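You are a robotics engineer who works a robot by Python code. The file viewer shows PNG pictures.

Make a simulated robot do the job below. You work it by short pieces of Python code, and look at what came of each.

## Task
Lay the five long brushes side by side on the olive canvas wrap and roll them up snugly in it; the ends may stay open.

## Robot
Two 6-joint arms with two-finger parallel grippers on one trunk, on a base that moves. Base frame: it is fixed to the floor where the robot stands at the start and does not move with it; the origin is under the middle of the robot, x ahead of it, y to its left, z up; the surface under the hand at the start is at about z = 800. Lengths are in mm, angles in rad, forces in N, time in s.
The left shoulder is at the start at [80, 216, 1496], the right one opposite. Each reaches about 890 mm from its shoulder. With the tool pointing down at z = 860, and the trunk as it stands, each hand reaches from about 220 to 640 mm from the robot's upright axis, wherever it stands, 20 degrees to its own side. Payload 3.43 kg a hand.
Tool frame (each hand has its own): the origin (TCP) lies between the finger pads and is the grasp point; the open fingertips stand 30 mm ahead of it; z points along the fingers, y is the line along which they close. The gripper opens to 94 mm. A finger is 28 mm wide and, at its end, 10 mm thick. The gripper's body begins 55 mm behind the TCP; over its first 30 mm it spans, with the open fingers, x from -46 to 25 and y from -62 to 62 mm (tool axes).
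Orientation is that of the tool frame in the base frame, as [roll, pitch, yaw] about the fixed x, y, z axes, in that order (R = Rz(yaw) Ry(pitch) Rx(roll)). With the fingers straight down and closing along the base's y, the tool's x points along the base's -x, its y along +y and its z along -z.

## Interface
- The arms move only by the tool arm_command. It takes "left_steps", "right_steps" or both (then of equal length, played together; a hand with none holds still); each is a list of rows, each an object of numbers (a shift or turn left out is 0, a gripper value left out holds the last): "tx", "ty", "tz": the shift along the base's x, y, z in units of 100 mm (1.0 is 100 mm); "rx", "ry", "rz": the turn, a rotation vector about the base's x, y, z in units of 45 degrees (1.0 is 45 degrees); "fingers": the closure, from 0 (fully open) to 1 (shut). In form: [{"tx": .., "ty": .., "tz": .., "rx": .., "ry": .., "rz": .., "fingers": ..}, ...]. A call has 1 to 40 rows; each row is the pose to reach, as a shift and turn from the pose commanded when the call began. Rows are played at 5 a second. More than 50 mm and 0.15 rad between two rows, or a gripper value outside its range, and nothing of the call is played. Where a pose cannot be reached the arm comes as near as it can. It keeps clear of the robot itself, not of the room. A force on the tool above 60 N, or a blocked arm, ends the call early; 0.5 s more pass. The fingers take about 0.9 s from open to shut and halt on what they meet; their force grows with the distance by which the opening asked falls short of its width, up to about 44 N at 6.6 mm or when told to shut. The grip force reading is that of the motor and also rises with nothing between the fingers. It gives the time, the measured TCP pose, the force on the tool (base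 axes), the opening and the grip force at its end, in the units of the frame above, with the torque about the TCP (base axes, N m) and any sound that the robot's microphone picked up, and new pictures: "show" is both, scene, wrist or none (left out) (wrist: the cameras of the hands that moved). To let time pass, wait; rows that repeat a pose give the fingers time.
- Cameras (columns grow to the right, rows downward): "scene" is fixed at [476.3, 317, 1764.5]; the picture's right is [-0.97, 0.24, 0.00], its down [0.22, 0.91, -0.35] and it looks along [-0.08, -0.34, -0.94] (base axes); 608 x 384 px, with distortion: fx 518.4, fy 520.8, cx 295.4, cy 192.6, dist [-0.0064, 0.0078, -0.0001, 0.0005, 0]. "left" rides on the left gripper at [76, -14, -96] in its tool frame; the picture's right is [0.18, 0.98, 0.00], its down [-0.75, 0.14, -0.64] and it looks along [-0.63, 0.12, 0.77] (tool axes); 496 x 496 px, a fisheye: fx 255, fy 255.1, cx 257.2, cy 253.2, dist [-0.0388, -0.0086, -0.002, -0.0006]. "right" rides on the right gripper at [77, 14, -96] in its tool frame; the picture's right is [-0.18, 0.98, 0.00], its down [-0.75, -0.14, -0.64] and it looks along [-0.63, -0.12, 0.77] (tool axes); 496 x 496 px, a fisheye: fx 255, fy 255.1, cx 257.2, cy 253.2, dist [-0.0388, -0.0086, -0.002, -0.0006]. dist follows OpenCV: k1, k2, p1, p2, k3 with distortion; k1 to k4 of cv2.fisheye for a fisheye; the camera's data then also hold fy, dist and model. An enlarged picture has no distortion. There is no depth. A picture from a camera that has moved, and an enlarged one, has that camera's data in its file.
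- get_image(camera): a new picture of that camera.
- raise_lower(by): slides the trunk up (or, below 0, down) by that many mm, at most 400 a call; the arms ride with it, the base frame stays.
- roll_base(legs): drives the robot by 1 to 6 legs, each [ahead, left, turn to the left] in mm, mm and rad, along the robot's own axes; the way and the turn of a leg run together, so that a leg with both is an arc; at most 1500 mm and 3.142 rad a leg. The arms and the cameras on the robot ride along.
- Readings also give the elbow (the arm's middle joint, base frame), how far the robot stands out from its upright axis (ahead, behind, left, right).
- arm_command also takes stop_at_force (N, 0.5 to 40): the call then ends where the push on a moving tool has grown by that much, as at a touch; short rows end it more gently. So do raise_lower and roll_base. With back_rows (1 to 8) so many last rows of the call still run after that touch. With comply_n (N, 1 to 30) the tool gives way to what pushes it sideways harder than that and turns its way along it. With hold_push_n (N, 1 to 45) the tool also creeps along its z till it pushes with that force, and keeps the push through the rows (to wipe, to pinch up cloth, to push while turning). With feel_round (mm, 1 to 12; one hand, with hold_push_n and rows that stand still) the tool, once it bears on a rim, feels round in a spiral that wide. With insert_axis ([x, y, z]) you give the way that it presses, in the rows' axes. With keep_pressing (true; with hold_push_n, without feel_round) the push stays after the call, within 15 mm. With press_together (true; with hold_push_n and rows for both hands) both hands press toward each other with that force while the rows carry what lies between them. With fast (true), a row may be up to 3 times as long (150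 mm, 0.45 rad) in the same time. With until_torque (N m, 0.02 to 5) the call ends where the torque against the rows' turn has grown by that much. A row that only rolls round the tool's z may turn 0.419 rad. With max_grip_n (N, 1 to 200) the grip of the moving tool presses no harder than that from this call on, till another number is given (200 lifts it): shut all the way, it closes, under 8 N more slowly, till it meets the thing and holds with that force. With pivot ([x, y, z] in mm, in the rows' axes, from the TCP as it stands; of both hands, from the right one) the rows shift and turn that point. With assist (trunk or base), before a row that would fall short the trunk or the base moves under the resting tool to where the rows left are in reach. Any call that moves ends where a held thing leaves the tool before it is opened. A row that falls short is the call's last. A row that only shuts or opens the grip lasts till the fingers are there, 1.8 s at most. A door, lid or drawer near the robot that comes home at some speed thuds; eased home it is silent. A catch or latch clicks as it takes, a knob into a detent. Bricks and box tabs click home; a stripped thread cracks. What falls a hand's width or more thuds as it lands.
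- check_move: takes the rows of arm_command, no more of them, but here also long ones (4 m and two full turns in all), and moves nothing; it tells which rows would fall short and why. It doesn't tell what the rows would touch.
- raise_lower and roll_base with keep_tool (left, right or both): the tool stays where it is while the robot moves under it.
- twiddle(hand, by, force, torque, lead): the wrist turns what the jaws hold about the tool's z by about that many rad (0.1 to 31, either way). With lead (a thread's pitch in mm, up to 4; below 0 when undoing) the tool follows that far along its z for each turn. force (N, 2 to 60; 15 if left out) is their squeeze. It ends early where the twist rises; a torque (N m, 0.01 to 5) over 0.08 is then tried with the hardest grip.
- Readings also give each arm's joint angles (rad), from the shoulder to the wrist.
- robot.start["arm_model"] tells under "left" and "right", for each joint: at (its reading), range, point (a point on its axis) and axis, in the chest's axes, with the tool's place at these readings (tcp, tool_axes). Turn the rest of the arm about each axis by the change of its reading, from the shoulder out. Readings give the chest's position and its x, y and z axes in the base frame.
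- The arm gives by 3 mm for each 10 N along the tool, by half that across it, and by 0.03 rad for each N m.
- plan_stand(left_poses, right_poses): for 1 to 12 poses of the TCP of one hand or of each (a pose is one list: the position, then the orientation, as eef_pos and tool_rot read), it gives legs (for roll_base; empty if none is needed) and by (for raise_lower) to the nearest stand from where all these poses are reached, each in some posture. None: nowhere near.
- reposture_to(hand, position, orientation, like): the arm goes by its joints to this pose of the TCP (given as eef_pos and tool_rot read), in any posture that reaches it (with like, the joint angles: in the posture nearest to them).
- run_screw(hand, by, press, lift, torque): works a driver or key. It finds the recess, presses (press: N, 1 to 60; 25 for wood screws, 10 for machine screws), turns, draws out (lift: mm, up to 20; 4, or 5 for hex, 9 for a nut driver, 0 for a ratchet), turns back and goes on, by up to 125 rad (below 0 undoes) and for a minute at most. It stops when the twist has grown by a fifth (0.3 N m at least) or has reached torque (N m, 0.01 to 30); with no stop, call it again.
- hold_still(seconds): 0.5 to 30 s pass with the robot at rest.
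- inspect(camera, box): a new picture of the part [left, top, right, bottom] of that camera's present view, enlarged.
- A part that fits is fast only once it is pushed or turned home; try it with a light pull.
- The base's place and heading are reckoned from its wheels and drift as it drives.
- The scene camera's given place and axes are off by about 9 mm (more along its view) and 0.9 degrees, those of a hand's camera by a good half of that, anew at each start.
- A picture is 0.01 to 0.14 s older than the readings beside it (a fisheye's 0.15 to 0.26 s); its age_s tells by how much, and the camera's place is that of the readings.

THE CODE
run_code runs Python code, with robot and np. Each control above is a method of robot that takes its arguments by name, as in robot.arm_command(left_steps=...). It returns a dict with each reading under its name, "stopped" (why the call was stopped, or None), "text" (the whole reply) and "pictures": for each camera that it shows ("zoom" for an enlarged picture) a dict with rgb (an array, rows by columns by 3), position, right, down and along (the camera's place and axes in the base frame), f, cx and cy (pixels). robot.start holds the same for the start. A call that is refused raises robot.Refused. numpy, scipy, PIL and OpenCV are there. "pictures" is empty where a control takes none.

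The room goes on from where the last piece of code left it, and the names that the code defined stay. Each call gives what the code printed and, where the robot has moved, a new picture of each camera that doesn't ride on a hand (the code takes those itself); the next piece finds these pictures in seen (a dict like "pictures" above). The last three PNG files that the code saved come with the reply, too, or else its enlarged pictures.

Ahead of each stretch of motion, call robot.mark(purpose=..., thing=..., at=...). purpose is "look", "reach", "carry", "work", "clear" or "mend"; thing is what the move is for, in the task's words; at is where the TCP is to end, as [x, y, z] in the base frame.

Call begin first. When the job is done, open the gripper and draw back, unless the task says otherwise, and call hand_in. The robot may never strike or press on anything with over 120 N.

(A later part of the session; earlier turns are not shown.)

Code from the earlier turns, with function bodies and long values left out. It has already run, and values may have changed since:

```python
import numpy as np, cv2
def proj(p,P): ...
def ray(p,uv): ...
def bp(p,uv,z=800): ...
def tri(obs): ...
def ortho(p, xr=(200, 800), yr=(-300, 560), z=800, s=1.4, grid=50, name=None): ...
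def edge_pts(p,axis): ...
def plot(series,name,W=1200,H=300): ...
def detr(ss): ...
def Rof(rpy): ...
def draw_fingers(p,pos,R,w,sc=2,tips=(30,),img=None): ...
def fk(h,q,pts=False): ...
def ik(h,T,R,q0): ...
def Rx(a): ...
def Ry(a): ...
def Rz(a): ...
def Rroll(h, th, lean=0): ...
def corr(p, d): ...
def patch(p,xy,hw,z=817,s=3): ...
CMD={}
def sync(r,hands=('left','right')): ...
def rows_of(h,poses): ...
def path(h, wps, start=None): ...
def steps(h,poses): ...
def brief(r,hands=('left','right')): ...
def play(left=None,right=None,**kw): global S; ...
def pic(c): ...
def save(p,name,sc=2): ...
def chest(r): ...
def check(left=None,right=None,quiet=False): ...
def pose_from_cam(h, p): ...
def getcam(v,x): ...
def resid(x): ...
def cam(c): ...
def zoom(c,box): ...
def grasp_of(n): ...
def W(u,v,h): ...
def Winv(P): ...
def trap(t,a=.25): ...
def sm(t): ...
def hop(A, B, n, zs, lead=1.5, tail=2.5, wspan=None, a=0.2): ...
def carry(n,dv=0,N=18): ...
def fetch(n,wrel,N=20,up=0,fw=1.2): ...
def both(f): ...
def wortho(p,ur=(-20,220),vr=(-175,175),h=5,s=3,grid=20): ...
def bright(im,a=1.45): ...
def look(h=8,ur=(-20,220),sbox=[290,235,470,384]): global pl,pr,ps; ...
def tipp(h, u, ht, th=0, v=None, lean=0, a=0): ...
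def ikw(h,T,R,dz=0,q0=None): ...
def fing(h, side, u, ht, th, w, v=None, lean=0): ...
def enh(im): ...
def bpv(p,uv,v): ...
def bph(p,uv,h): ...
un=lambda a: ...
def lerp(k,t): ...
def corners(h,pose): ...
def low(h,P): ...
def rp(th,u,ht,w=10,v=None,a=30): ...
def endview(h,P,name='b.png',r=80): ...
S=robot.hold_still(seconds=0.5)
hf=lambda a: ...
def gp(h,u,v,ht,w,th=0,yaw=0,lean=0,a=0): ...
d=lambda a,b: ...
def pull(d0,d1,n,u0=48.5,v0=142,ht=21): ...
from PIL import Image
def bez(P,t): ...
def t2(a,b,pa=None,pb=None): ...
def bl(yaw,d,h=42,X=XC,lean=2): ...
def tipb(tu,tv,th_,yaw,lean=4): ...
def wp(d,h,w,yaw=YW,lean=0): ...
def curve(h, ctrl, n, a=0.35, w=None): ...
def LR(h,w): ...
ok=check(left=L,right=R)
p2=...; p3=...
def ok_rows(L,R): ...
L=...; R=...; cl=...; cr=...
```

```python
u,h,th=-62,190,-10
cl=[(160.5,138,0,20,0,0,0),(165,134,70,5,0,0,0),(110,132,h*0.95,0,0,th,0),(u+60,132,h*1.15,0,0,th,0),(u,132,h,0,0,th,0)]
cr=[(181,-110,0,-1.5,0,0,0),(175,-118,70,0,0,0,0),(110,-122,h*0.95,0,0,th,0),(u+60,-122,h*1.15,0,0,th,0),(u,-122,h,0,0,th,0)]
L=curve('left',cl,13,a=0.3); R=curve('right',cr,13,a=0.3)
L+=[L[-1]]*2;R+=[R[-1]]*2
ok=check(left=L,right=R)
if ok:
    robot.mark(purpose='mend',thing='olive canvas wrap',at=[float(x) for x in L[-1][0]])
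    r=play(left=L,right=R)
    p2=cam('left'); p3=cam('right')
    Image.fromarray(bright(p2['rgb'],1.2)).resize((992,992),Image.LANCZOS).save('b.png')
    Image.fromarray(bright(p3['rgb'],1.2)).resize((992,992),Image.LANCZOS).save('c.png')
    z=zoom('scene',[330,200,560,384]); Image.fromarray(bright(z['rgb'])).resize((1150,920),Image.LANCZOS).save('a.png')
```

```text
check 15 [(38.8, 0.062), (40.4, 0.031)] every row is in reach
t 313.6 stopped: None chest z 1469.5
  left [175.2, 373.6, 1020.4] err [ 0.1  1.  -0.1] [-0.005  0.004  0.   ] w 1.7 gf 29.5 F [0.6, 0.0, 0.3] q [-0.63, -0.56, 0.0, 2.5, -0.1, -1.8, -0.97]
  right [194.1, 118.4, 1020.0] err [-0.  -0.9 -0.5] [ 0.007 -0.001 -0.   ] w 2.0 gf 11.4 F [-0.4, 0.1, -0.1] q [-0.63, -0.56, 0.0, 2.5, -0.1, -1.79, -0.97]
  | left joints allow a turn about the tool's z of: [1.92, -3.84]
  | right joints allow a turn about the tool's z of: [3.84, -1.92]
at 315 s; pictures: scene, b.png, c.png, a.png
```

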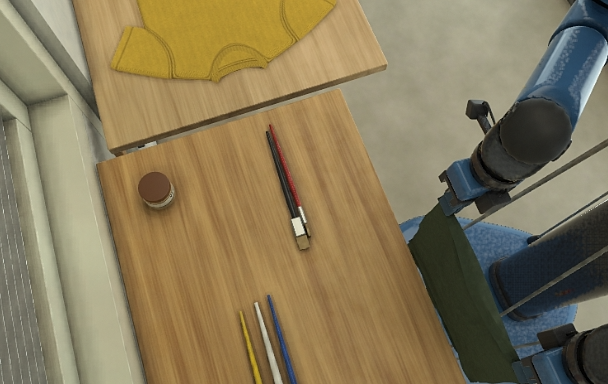

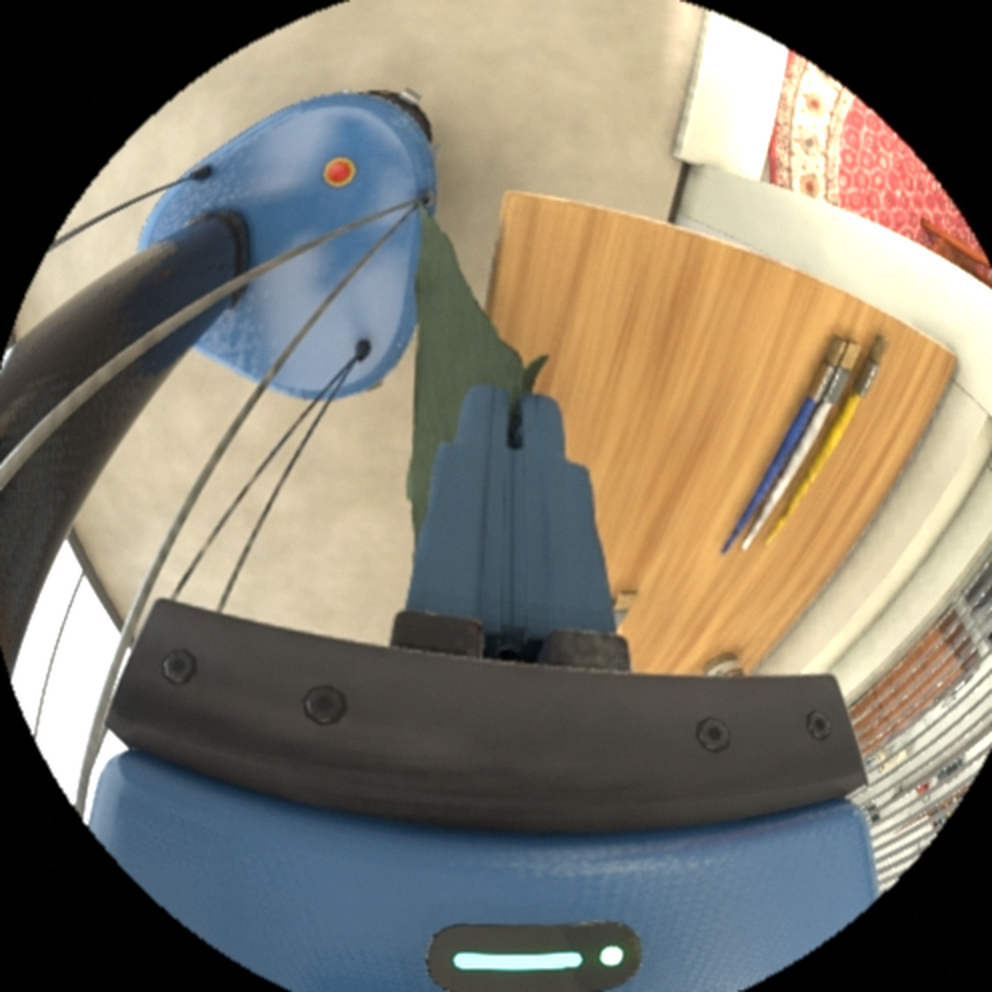

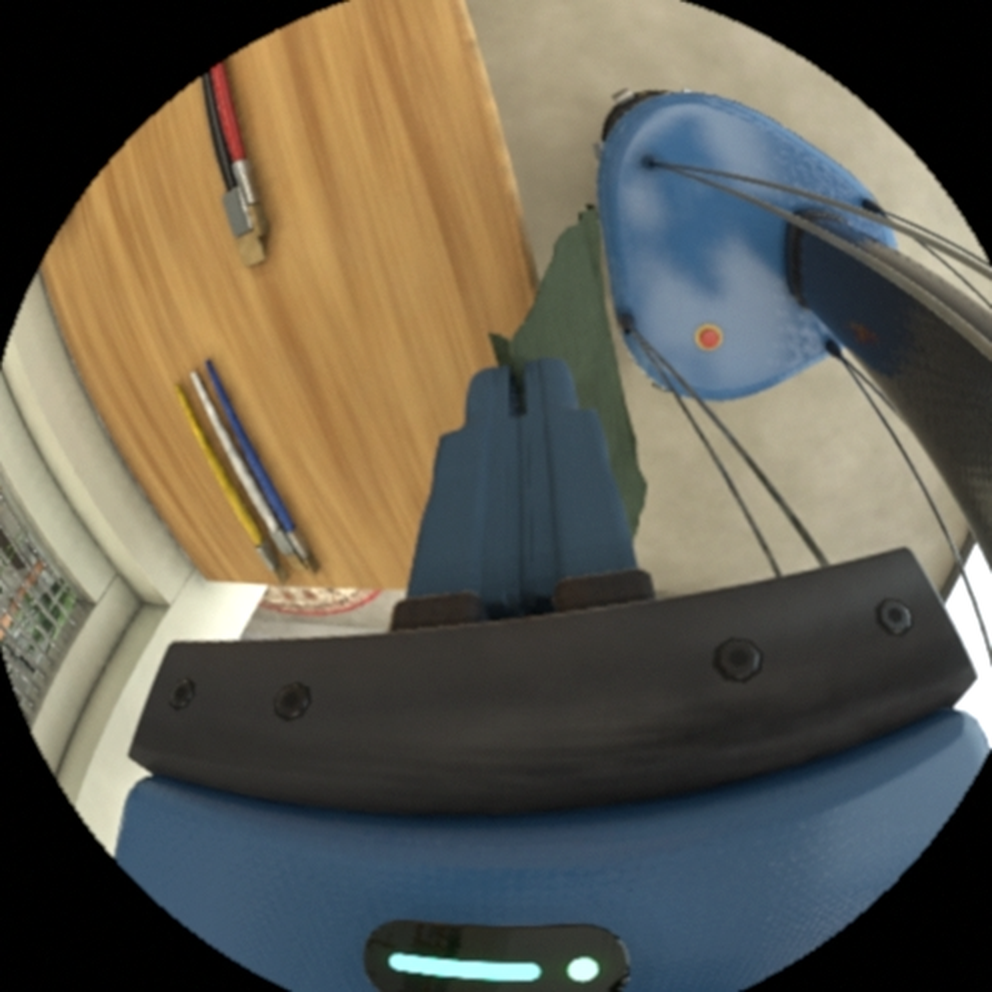

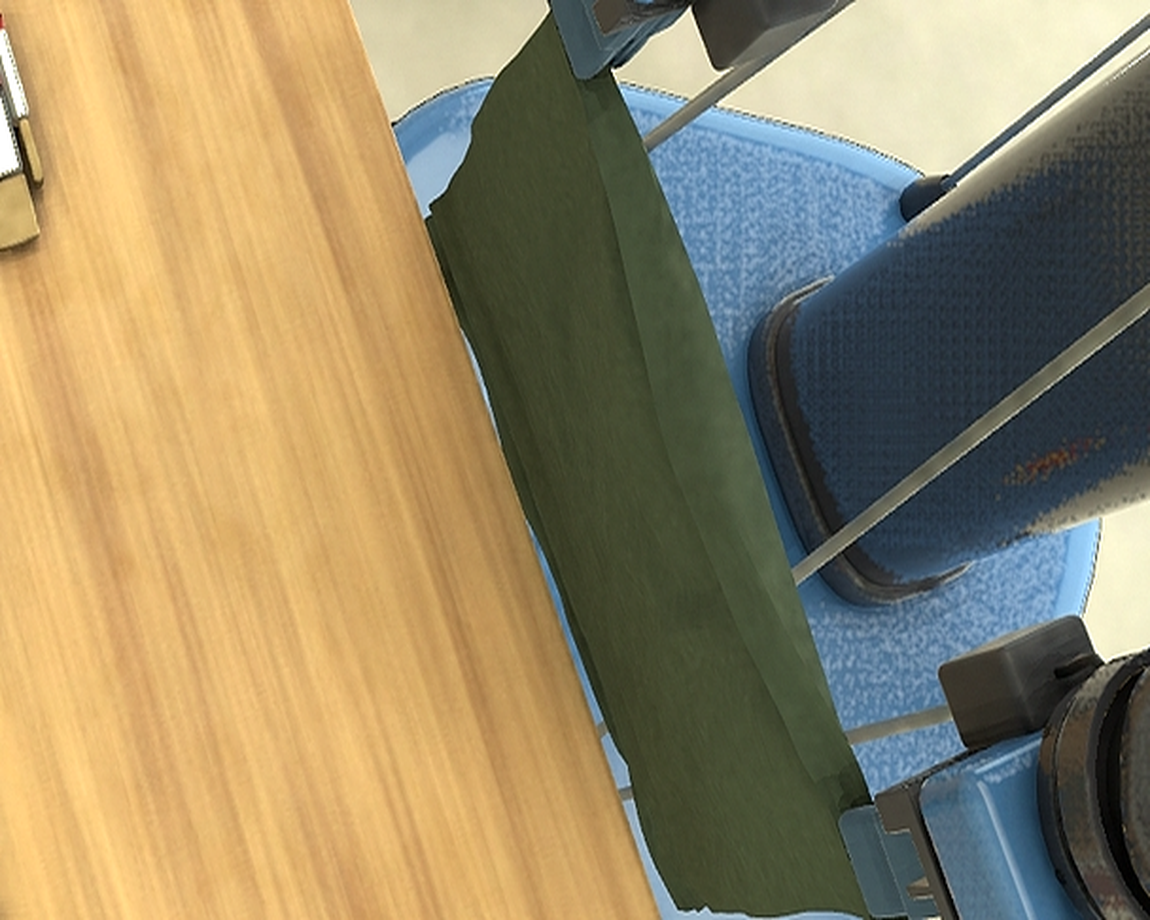

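```python
def sym(ctrl,n,a=0.3,vl=132,vr=-122):
    # ctrl (u,h,th,w)
    cl=[(u,vl,h,0,0,th,w) for u,h,th,w in ctrl]; cr=[(u,vr,h,0,0,th,w) for u,h,th,w in ctrl]
    return curve('left',cl,n,a=a),curve('right',cr,n,a=a)
L,R=sym([(-62,190,-10,0),(-45,110,-5,0),(10,30,0,0),(110,14,0,0),(180,14,0,0),(195,5,0,0)],16,a=0.25)
L+=[gp('left',195,132,4,34)];R+=[gp('right',195,-122,4,34)]
L2,R2=sym([(195,4,0,34),(195,30,0,34),(195,60,0,34)],4)
L2.append(L2[-1]);R2.append(R2[-1])
if check(left=L+L2,right=R+R2):
    robot.mark(purpose='mend',thing='olive canvas wrap',at=[float(x) for x in L[-1][0]])
    r=play(left=L[:-1]+[L[-2]],right=R[:-1]+[R[-2]])
    p2=cam('left'); p3=cam('right')
    Image.fromarray(bright(p2['rgb'],1.2)).resize((992,992),Image.LANCZOS).save('b.png')
    Image.fromarray(bright(p3['rgb'],1.2)).resize((992,992),Image.LANCZOS).save('c.png')
    z=zoom('scene',[250,214,490,384])
    Image.fromarray(wortho(z,ur=(-60,320),vr=(-175,175),h=2,s=3,grid=20)).save('a.png')
```

```text
check 22 [(34.0, 0.025), (34.0, 0.025)] every row is in reach
t 319.9 stopped: None chest z 1469.5
  left [436.2, 391.5, 835.9] err [-0.4 -0.7 -0.1] [-0.006 -0.003 -0.001] w 1.7 gf 28.6 F [0.6, 0.1, 0.7] q [-0.21, 0.22, 0.0, 1.2, 0.0, -1.42, -1.36]
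  right [456.3, 139.1, 836.3] err [0.7 0.1 0.3] [-0.001  0.002  0.003] w 2.2 gf 11.1 F [-0.4, 0.6, 0.6] q [-0.21, 0.23, 0.0, 1.19, 0.0, -1.42, -1.36]
  | left joints allow a turn about the tool's z of: [1.571, -4.363]
  | right joints allow a turn about the tool's z of: [4.363, -1.571]
at 320 s; pictures: scene, b.png, c.png, a.png
```

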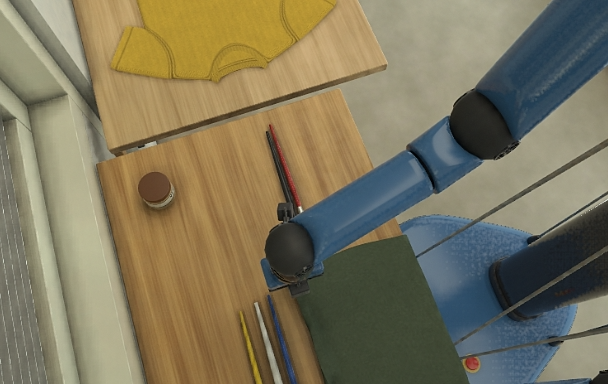

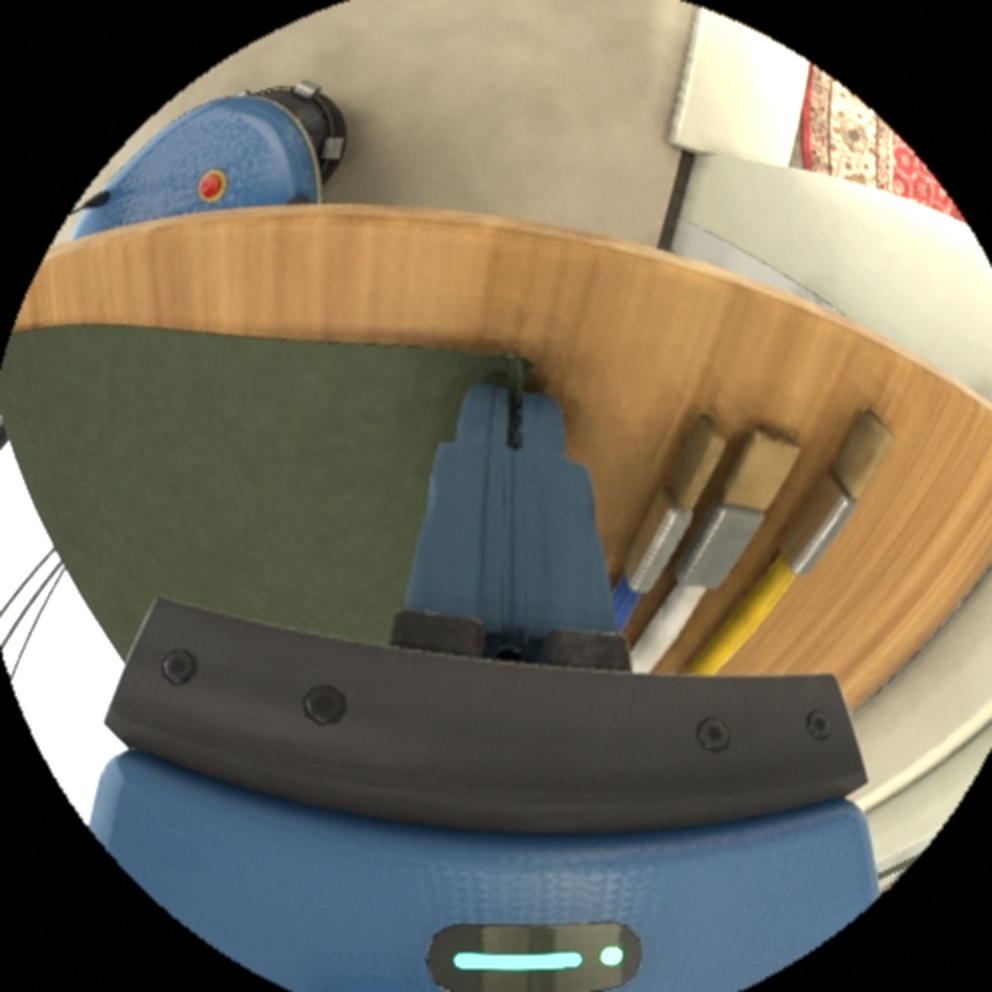

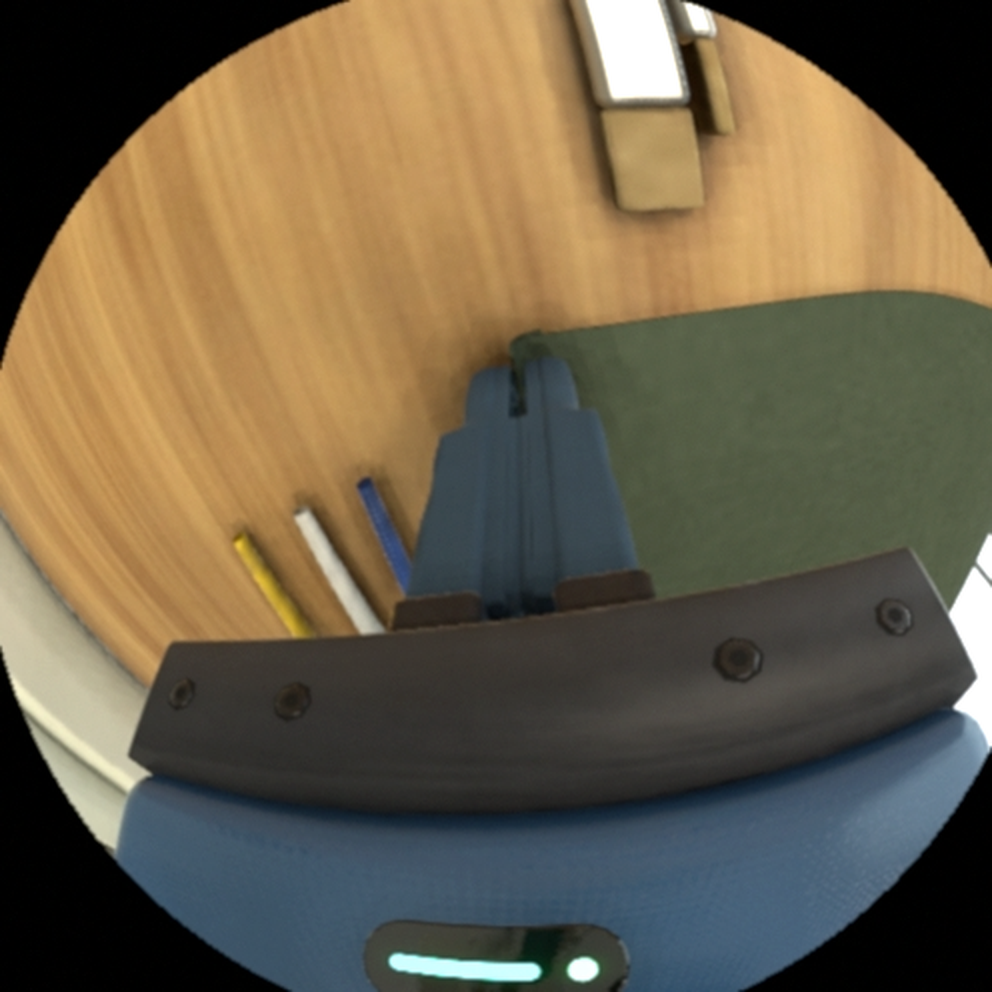

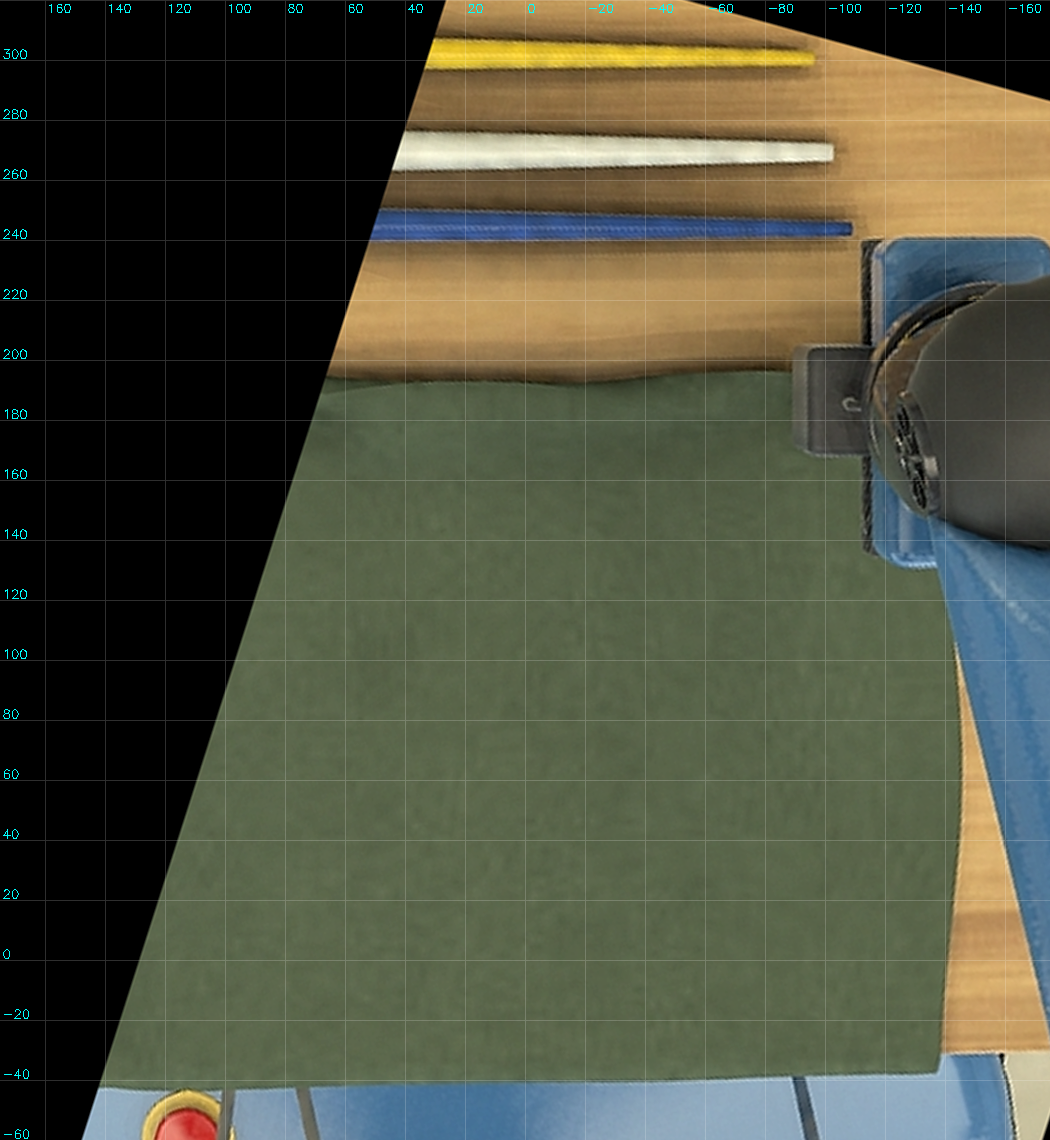

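```python
L,R=sym([(195,5,0,0),(194,25,-10,0),(200,42,-30,0),(204,42,-42,0)],8,a=0.5)
L.append(L[-1]);R.append(R[-1])
if check(left=L,right=R):
    r=play(left=L,right=R)
    p2=cam('left'); p3=cam('right')
    Image.fromarray(bright(p2['rgb'],1.2)).resize((992,992),Image.LANCZOS).save('b.png')
    Image.fromarray(bright(p3['rgb'],1.2)).resize((992,992),Image.LANCZOS).save('c.png')
    z=zoom('scene',[250,214,490,384])
    Image.fromarray(wortho(z,ur=(-60,320),vr=(-175,175),h=25,s=3,grid=20)).save('a.png')
```

```text
check 9 [(7.2, 0.125), (7.2, 0.125)] every row is in reach
t 322.3 stopped: None chest z 1469.5
  left [425.2, 391.0, 863.0] err [-0.3 -0.4 -2.3] [-0.005 -0.003 -0.005] w 1.7 gf 28.9 F [0.9, 0.0, -0.8] q [-0.32, -0.17, 0.0, 1.58, -0.32, -0.72, -1.09]
  right [443.2, 138.8, 864.6] err [-1.4  0.7 -0.7] [-0.002  0.002 -0.   ] w 2.0 gf 10.4 F [0.1, 0.3, 0.6] q [-0.32, -0.17, 0.0, 1.58, -0.32, -0.73, -1.09]
  | left joints allow a turn about the tool's z of: [1.92, -4.014]
  | right joints allow a turn about the tool's z of: [4.014, -1.92]
at 323 s; pictures: scene, b.png, c.png, a.png
```

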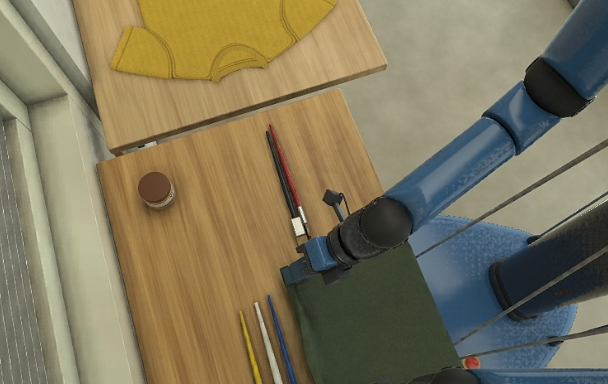

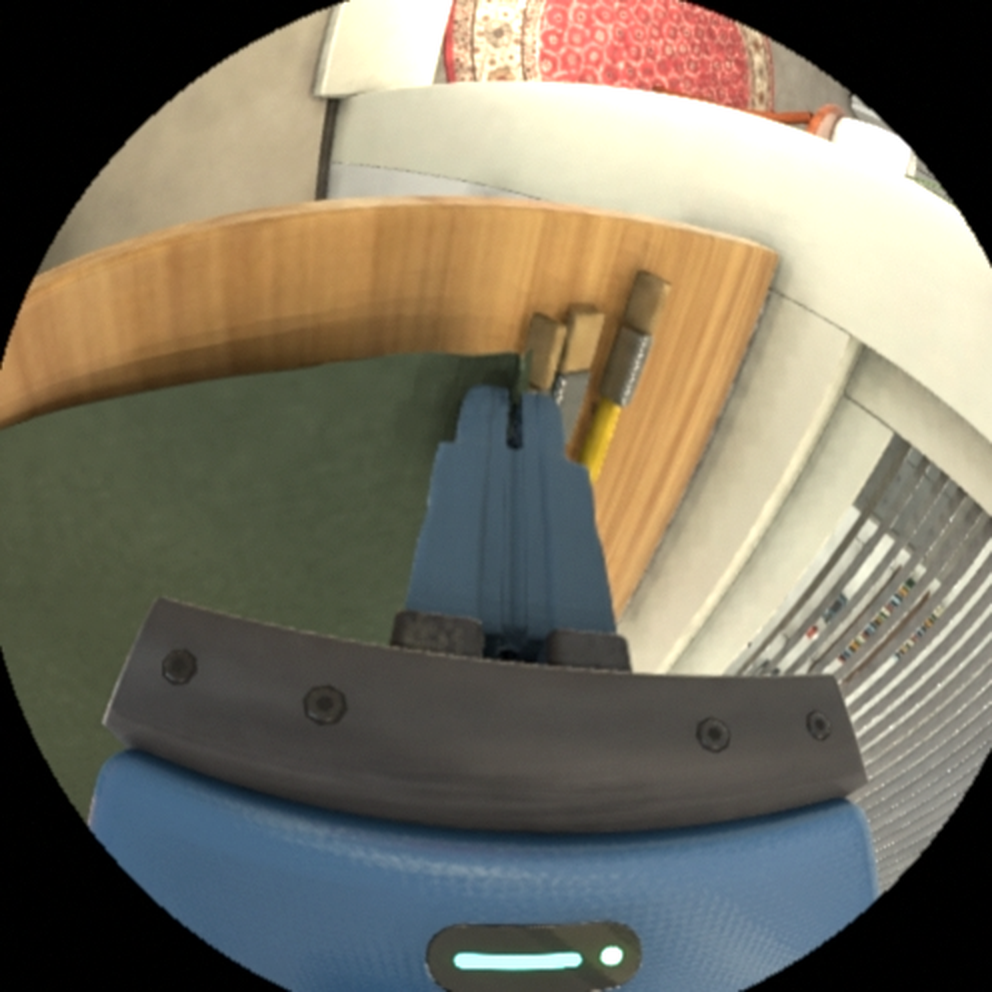

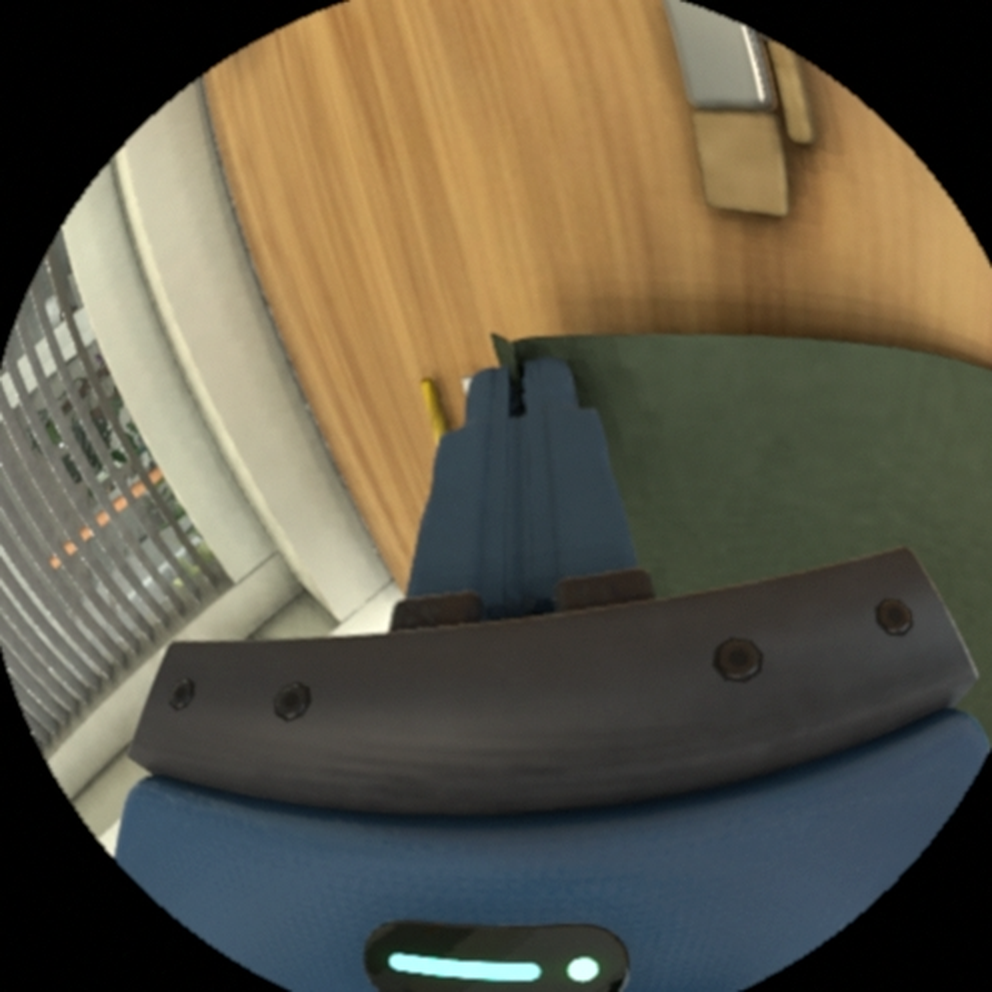

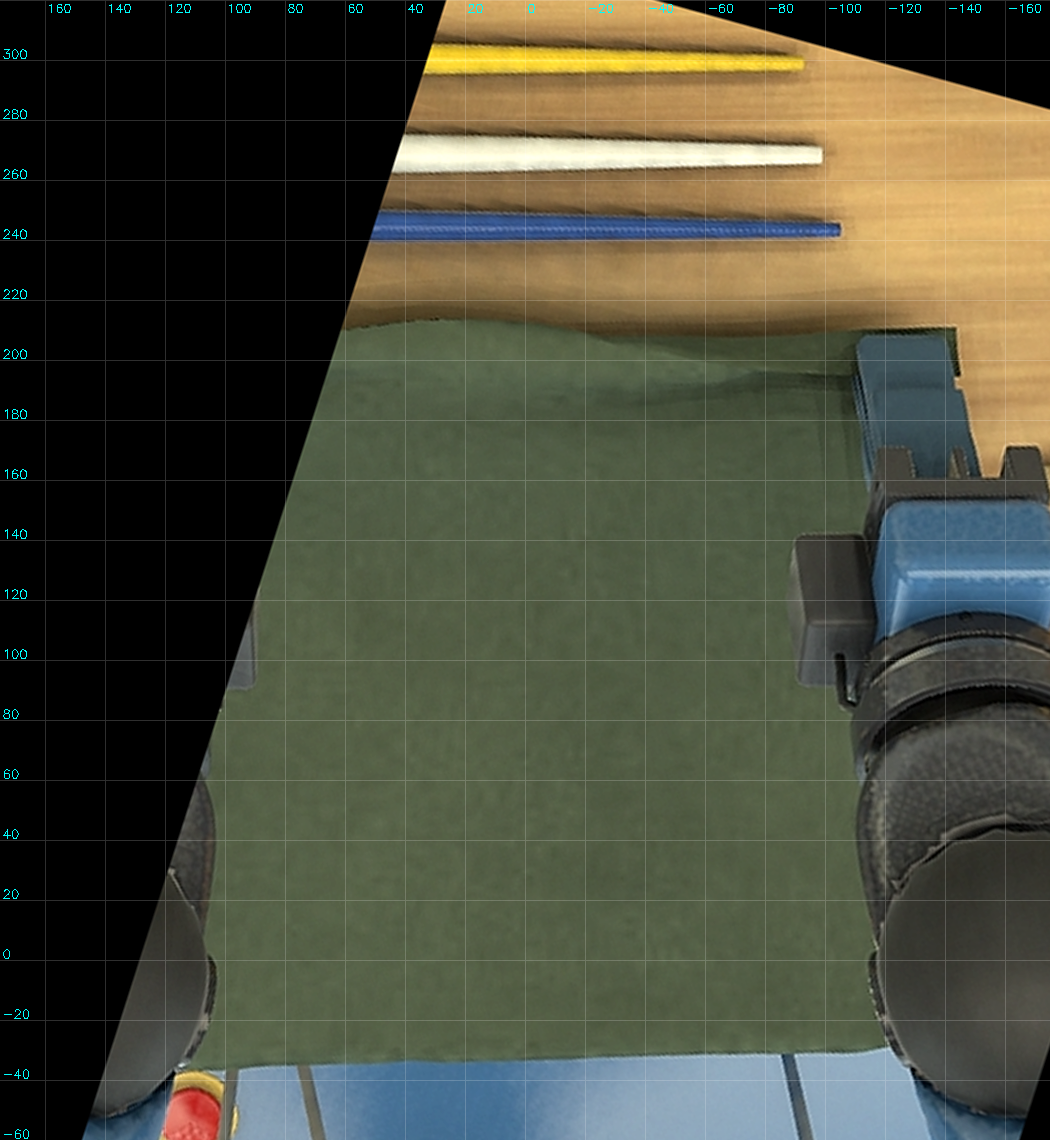

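```python
L,R=sym([(204,42,-42,0),(206,22,-42,0),(206,9,-30,0)],4,a=0.5)
L+=[gp('left',206,132,12,18,th=-30)]; R+=[gp('right',206,-122,12,18,th=-30)]
L2=curve('left',[(206,132,12,0,0,-30,18),(195,132,45,0,0,-27,22),(215,120,80,0,0,-8,24),(249,104,48,0,0,0,22)],8)
R2=curve('right',[(206,-122,12,0,0,-30,18),(195,-122,50,0,0,-27,26),(165,-230,95,0,0,-8,40),(150,-285,45,0,0,0,42)],8)
L2.append(L2[-1]);R2.append(R2[-1])
if check(left=L+L2,right=R+R2):
    r=play(left=L,right=R)
    robot.mark(purpose='mend',thing='five long brushes',at=[float(x) for x in R2[-1][0]])
    r=play(left=L2,right=R2)
    p2=cam('left'); p3=cam('right')
    Image.fromarray(wortho(p2,ur=(100,330),vr=(-20,200),h=6,s=4,grid=20)).save('b.png')
    Image.fromarray(wortho(p3,ur=(60,240),vr=(-400,-140),h=6,s=4,grid=20)).save('c.png')
    z=zoom('scene',[250,214,490,384])
    Image.fromarray(wortho(z,ur=(-60,320),vr=(-175,175),h=2,s=3,grid=20)).save('a.png')
```

```text
check 14 [(15.4, 0.106), (36.0, 0.106)] every row is in reach
t 324.2 stopped: None chest z 1469.5
  left [432.1, 391.7, 839.1] err [-0.5 -0.2  0.1] [-0.003 -0.001 -0.002] w 18.0 gf 0.1 F [0.1, 0.3, 0.4] q [-0.28, -0.06, 0.0, 1.47, -0.17, -0.91, -1.22]
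  right [452.1, 139.3, 837.9] err [ 0.5  0.6 -1.1] [-0.001  0.004  0.001] w 17.9 gf 0.1 F [-0.1, 0.4, 0.0] q [-0.28, -0.06, 0.0, 1.47, -0.17, -0.91, -1.23]
  | left joints allow a turn about the tool's z of: [1.745, -4.189]
  | right joints allow a turn about the tool's z of: [4.189, -1.745]
t 327.0 stopped: None chest z 1469.5
  left [491.2, 369.0, 877.5] err [-1.3  0.6 -1.5] [-0.003  0.001 -0.004] w 21.6 gf 0.0 F [0.6, -0.3, 0.5] q [-0.24, 0.39, 0.0, 1.1, 0.0, -1.49, -1.33]
  right [422.4, -24.7, 874.6] err [-0.5  2.3 -1.4] [0.008 0.002 0.002] w 41.9 gf 0.0 F [0.2, 0.1, -0.5] q [0.2, 0.06, 0.0, 1.53, 0.01, -1.6, -1.77]
  | left joints allow a turn about the tool's z of: [1.571, -4.189]
  | right joints allow a turn about the tool's z of: [4.712, -1.222]
at 327 s; pictures: scene, b.png, c.png, a.png
```

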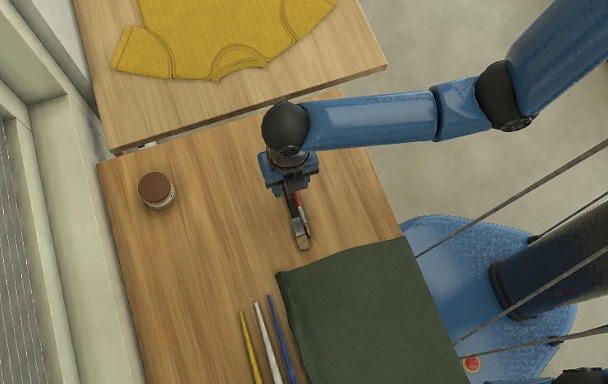

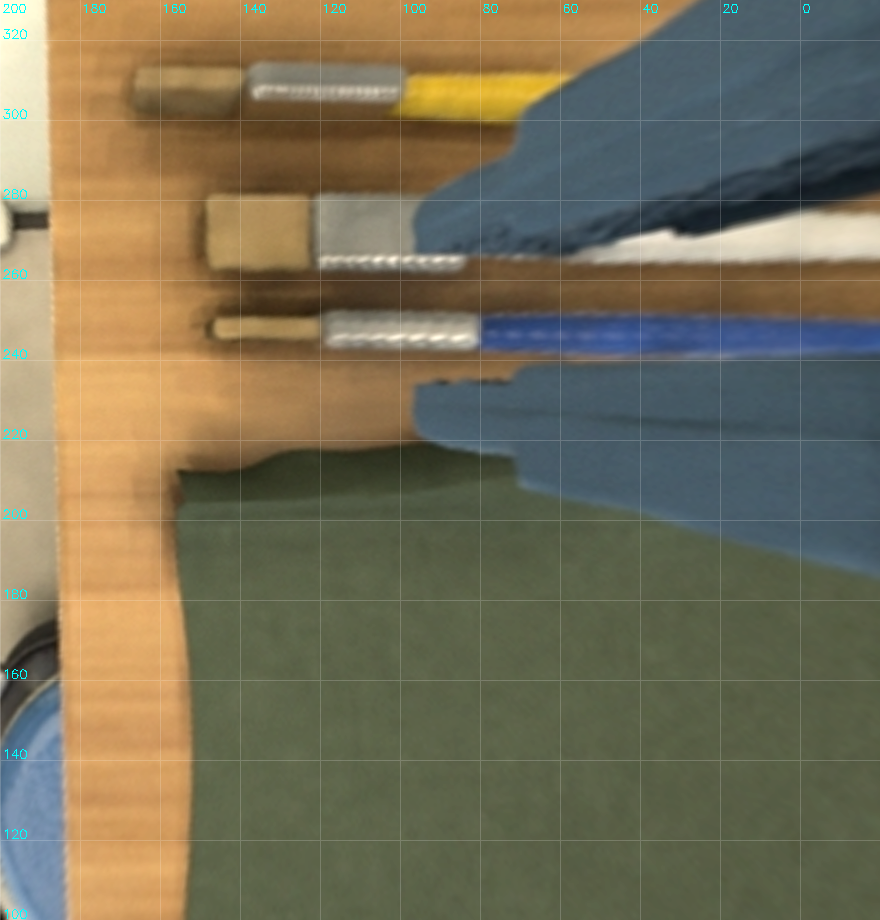

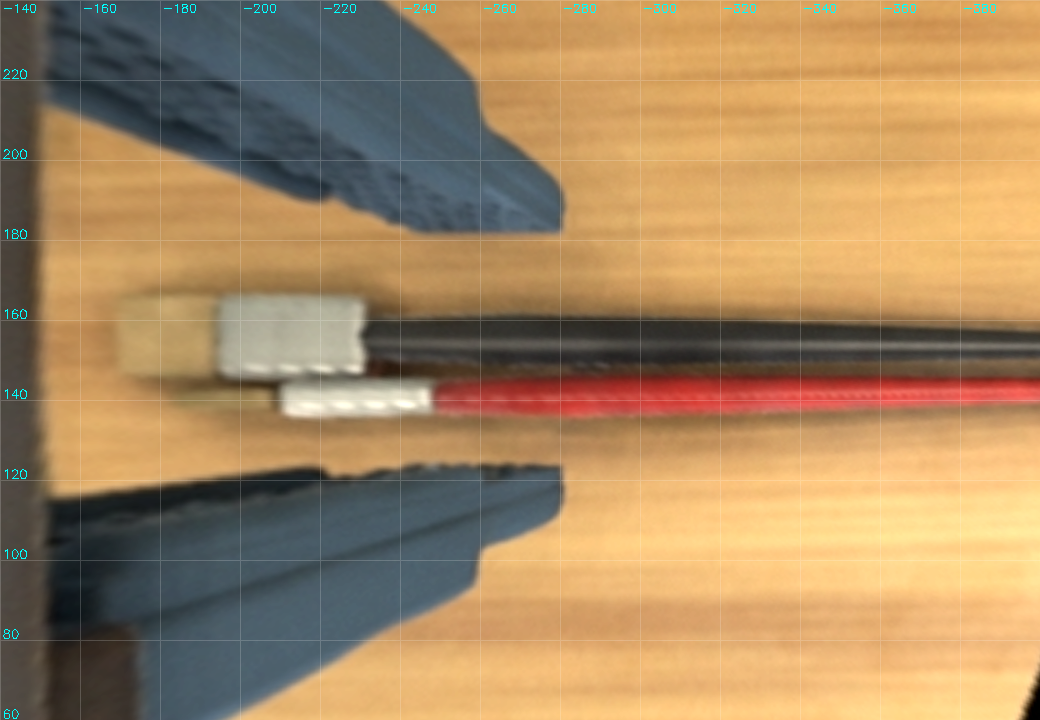

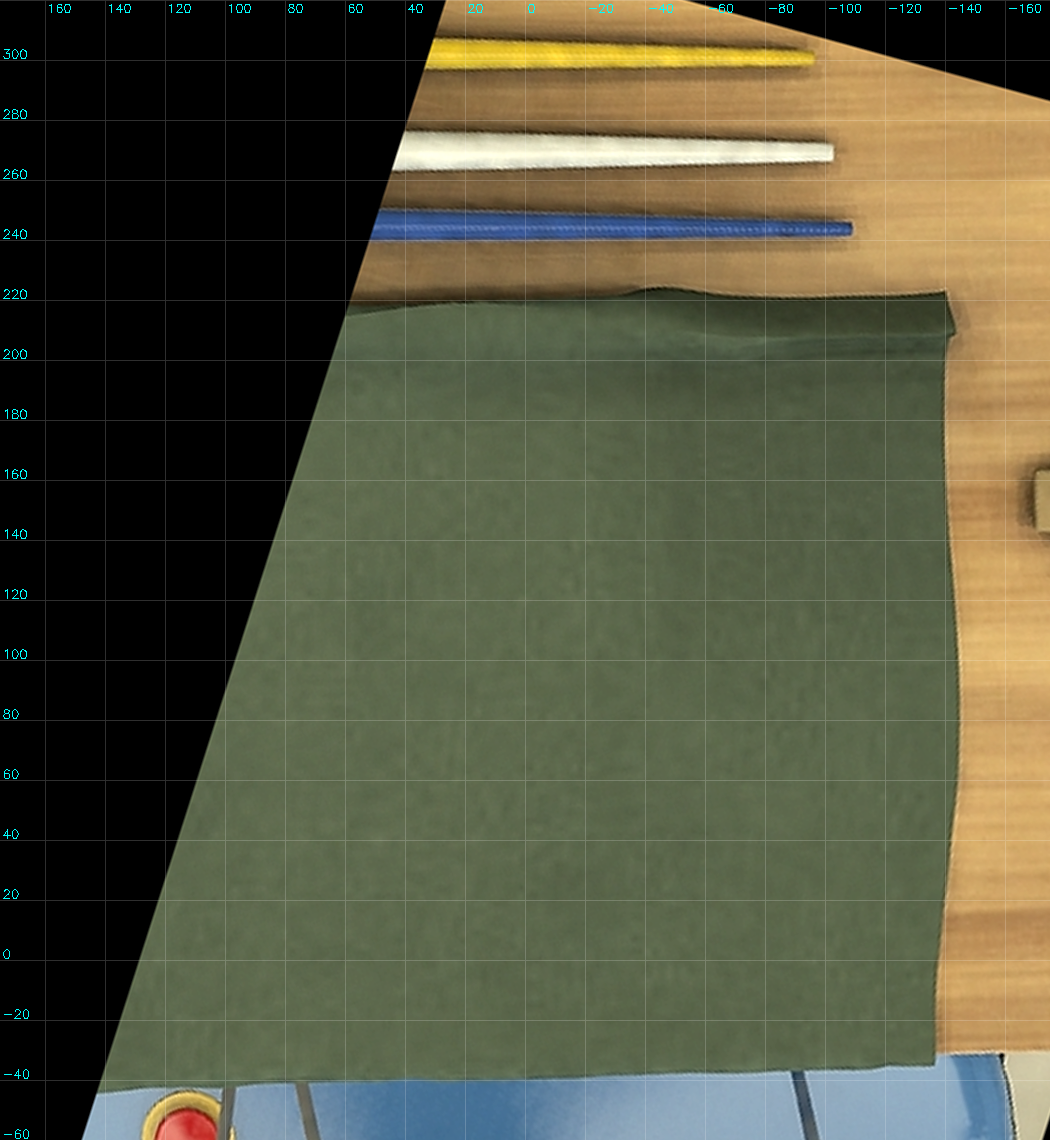

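```python
L=curve('left',[(249,104,48,0,0,0,22),(246,50,50,0,0,0,18),(244.5,12,45,-0.5,0,0,17),(244.5,12,22,-0.5,0,0,17)],6)
L.append(L[-1])
R=[gp('right',149.5,-285,h,40) for h in [40,30,18,8,3.5,3,3]]
if check(left=L,right=R):
    robot.mark(purpose='mend',thing='blue brush',at=[float(x) for x in L[-1][0]])
    r=play(left=L,right=R)
    p2=cam('left')
    Image.fromarray(wortho(p2,ur=(190,330),vr=(-60,120),h=7,s=6,grid=10)).save('b.png')
    print(Winv(np.array(S['left_eef_pos'])),Winv(np.array(S['right_eef_pos'])))
```

```text
check 7 [(25.1, 0.003), (12.0, 0.0)] every row is in reach
t 328.8 stopped: None chest z 1469.5
  left [494.5, 275.5, 852.7] err [-0.4 -0.8 -0.3] [-0.002 -0.003 -0.004] w 18.1 gf 0.0 F [0.1, -0.4, -0.3] q [-0.42, 0.52, 0.0, 0.81, 0.0, -1.32, -1.16]
  right [422.2, -25.4, 832.2] err [-0.2  1.6 -1.8] [0.008 0.002 0.002] w 40.2 gf 0.1 F [-0.7, -1.1, 0.1] q [0.2, 0.08, 0.0, 1.38, 0.01, -1.46, -1.77]
  | left joints allow a turn about the tool's z of: [1.745, -4.014]
  | right joints allow a turn about the tool's z of: [4.712, -1.222]
[244.02926732  11.23462018  51.7       ] [ 149.37168327 -283.39742454   31.2       ]
at 329 s; pictures: scene, b.png
```

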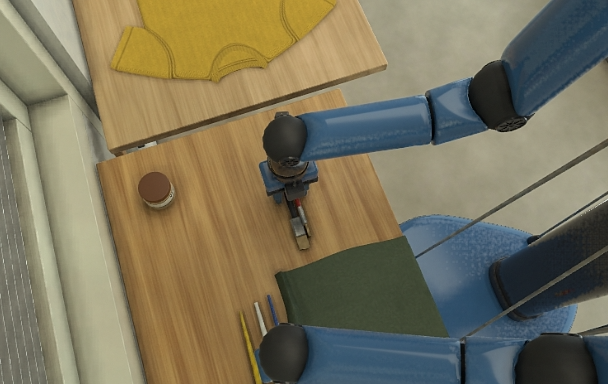

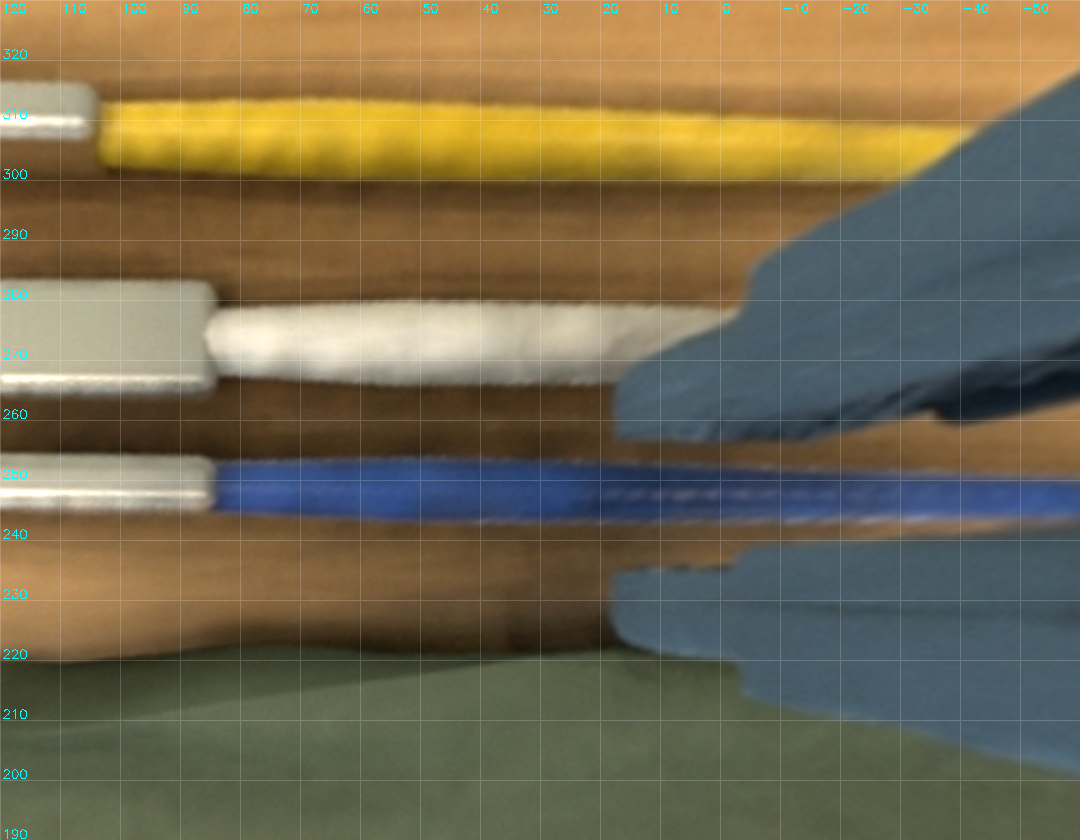

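```python
L=[gp('left',245.8,12,h,17,yaw=-0.5) for h in [16,8,3.2,2.8]]+[gp('left',247,12,2.8,0,yaw=-0.5)]
R=[gp('right',149.5,-285,4.5,w) for w in [40,40,40,40,21.5]]
if check(left=L,right=R):
    r=play(left=L[:4],right=R[:4])
    if S['left_wrist_force'][2]<3:
        r=play(left=[L[4]]*3,right=[R[4]]*3)
        if 7<S['left_grip_width']<13 and 22<S['right_grip_width']<28:
            L=curve('left',[(247,12,2.8,-0.5,0,0,0),(247,12,55,-0.5,0,0,0),(176,-1,60,0,0,0,0),(176,-1,5.3,0,0,0,0)],9,a=0.2)
            R=curve('right',[(149.5,-285,4.5,0,0,0,21.5),(149.5,-285,45,0,0,0,21.5),(130,-270,60,0,0,0,21.5),(121,-240,60,0,0,0,21.5)],9,a=0.2)
            L.append(L[-1]);R.append(R[-1])
            if check(left=L,right=R):
                robot.mark(purpose='mend',thing='blue brush',at=[float(x) for x in L[-1][0]])
                r=play(left=L,right=R)
p2=cam('left'); p3=cam('right')
Image.fromarray(bright(p2['rgb'],1.2)).resize((992,992),Image.LANCZOS).save('b.png')
Image.fromarray(bright(p3['rgb'],1.2)).resize((992,992),Image.LANCZOS).save('c.png')
```

```text
check 5 [(8.0, 0.0), (1.5, 0.0)] every row is in reach
t 329.7 stopped: None chest z 1469.5
  left [496.4, 276.7, 834.2] err [0.2 0.3 0.4] [-0.002 -0.005 -0.004] w 18.1 gf 0.0 F [-0.5, -0.2, -1.2] q [-0.42, 0.56, 0.0, 0.66, 0.0, -1.22, -1.16]
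  right [423.0, -25.5, 835.1] err [ 0.6  1.5 -0.4] [0.008 0.002 0.002] w 40.2 gf 0.1 F [-0.3, 0.8, -0.3] q [0.2, 0.08, 0.0, 1.38, 0.01, -1.47, -1.77]
  | left joints allow a turn about the tool's z of: [1.745, -4.189]
  | right joints allow a turn about the tool's z of: [4.712, -1.222]
t 330.4 stopped: None chest z 1469.5
  left [496.9, 276.3, 833.5] err [-0.5 -0.2 -0.3] [-0.002 -0.005 -0.004] w 9.9 gf 44.1 F [0.4, 0.4, 0.6] q [-0.42, 0.57, 0.0, 0.65, 0.0, -1.21, -1.16]
  right [423.1, -25.4, 834.8] err [ 0.7  1.6 -0.7] [0.008 0.004 0.002] w 24.8 gf 15.8 F [-0.6, 0.5, 0.1] q [0.2, 0.08, 0.0, 1.38, 0.01, -1.47, -1.77]
  | left joints allow a turn about the tool's z of: [1.745, -4.189]
  | right joints allow a turn about the tool's z of: [4.712, -1.222]
check 10 [(16.7, 0.002), (12.5, 0.0)] every row is in reach
t 332.7 stopped: None chest z 1469.5
  left [428.5, 258.4, 835.3] err [ 0.9  0.2 -1. ] [ 0.002  0.002 -0.002] w 9.9 gf 44.2 F [-0.3, -0.5, -0.4] q [-0.51, 0.32, 0.0, 1.05, 0.0, -1.38, -1.06]
  right [392.4, 16.1, 889.9] err [ 1.7  0.4 -1.1] [ 0.009  0.004 -0.   ] w 24.7 gf 13.3 F [-0.9, 0.2, -1.1] q [0.09, -0.03, 0.0, 1.68, 0.01, -1.66, -1.66]
  | left joints allow a turn about the tool's z of: [1.92, -4.014]
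  | right joints allow a turn about the tool's z of: [4.538, -1.222]
at 333 s; pictures: scene, b.png, c.png
```

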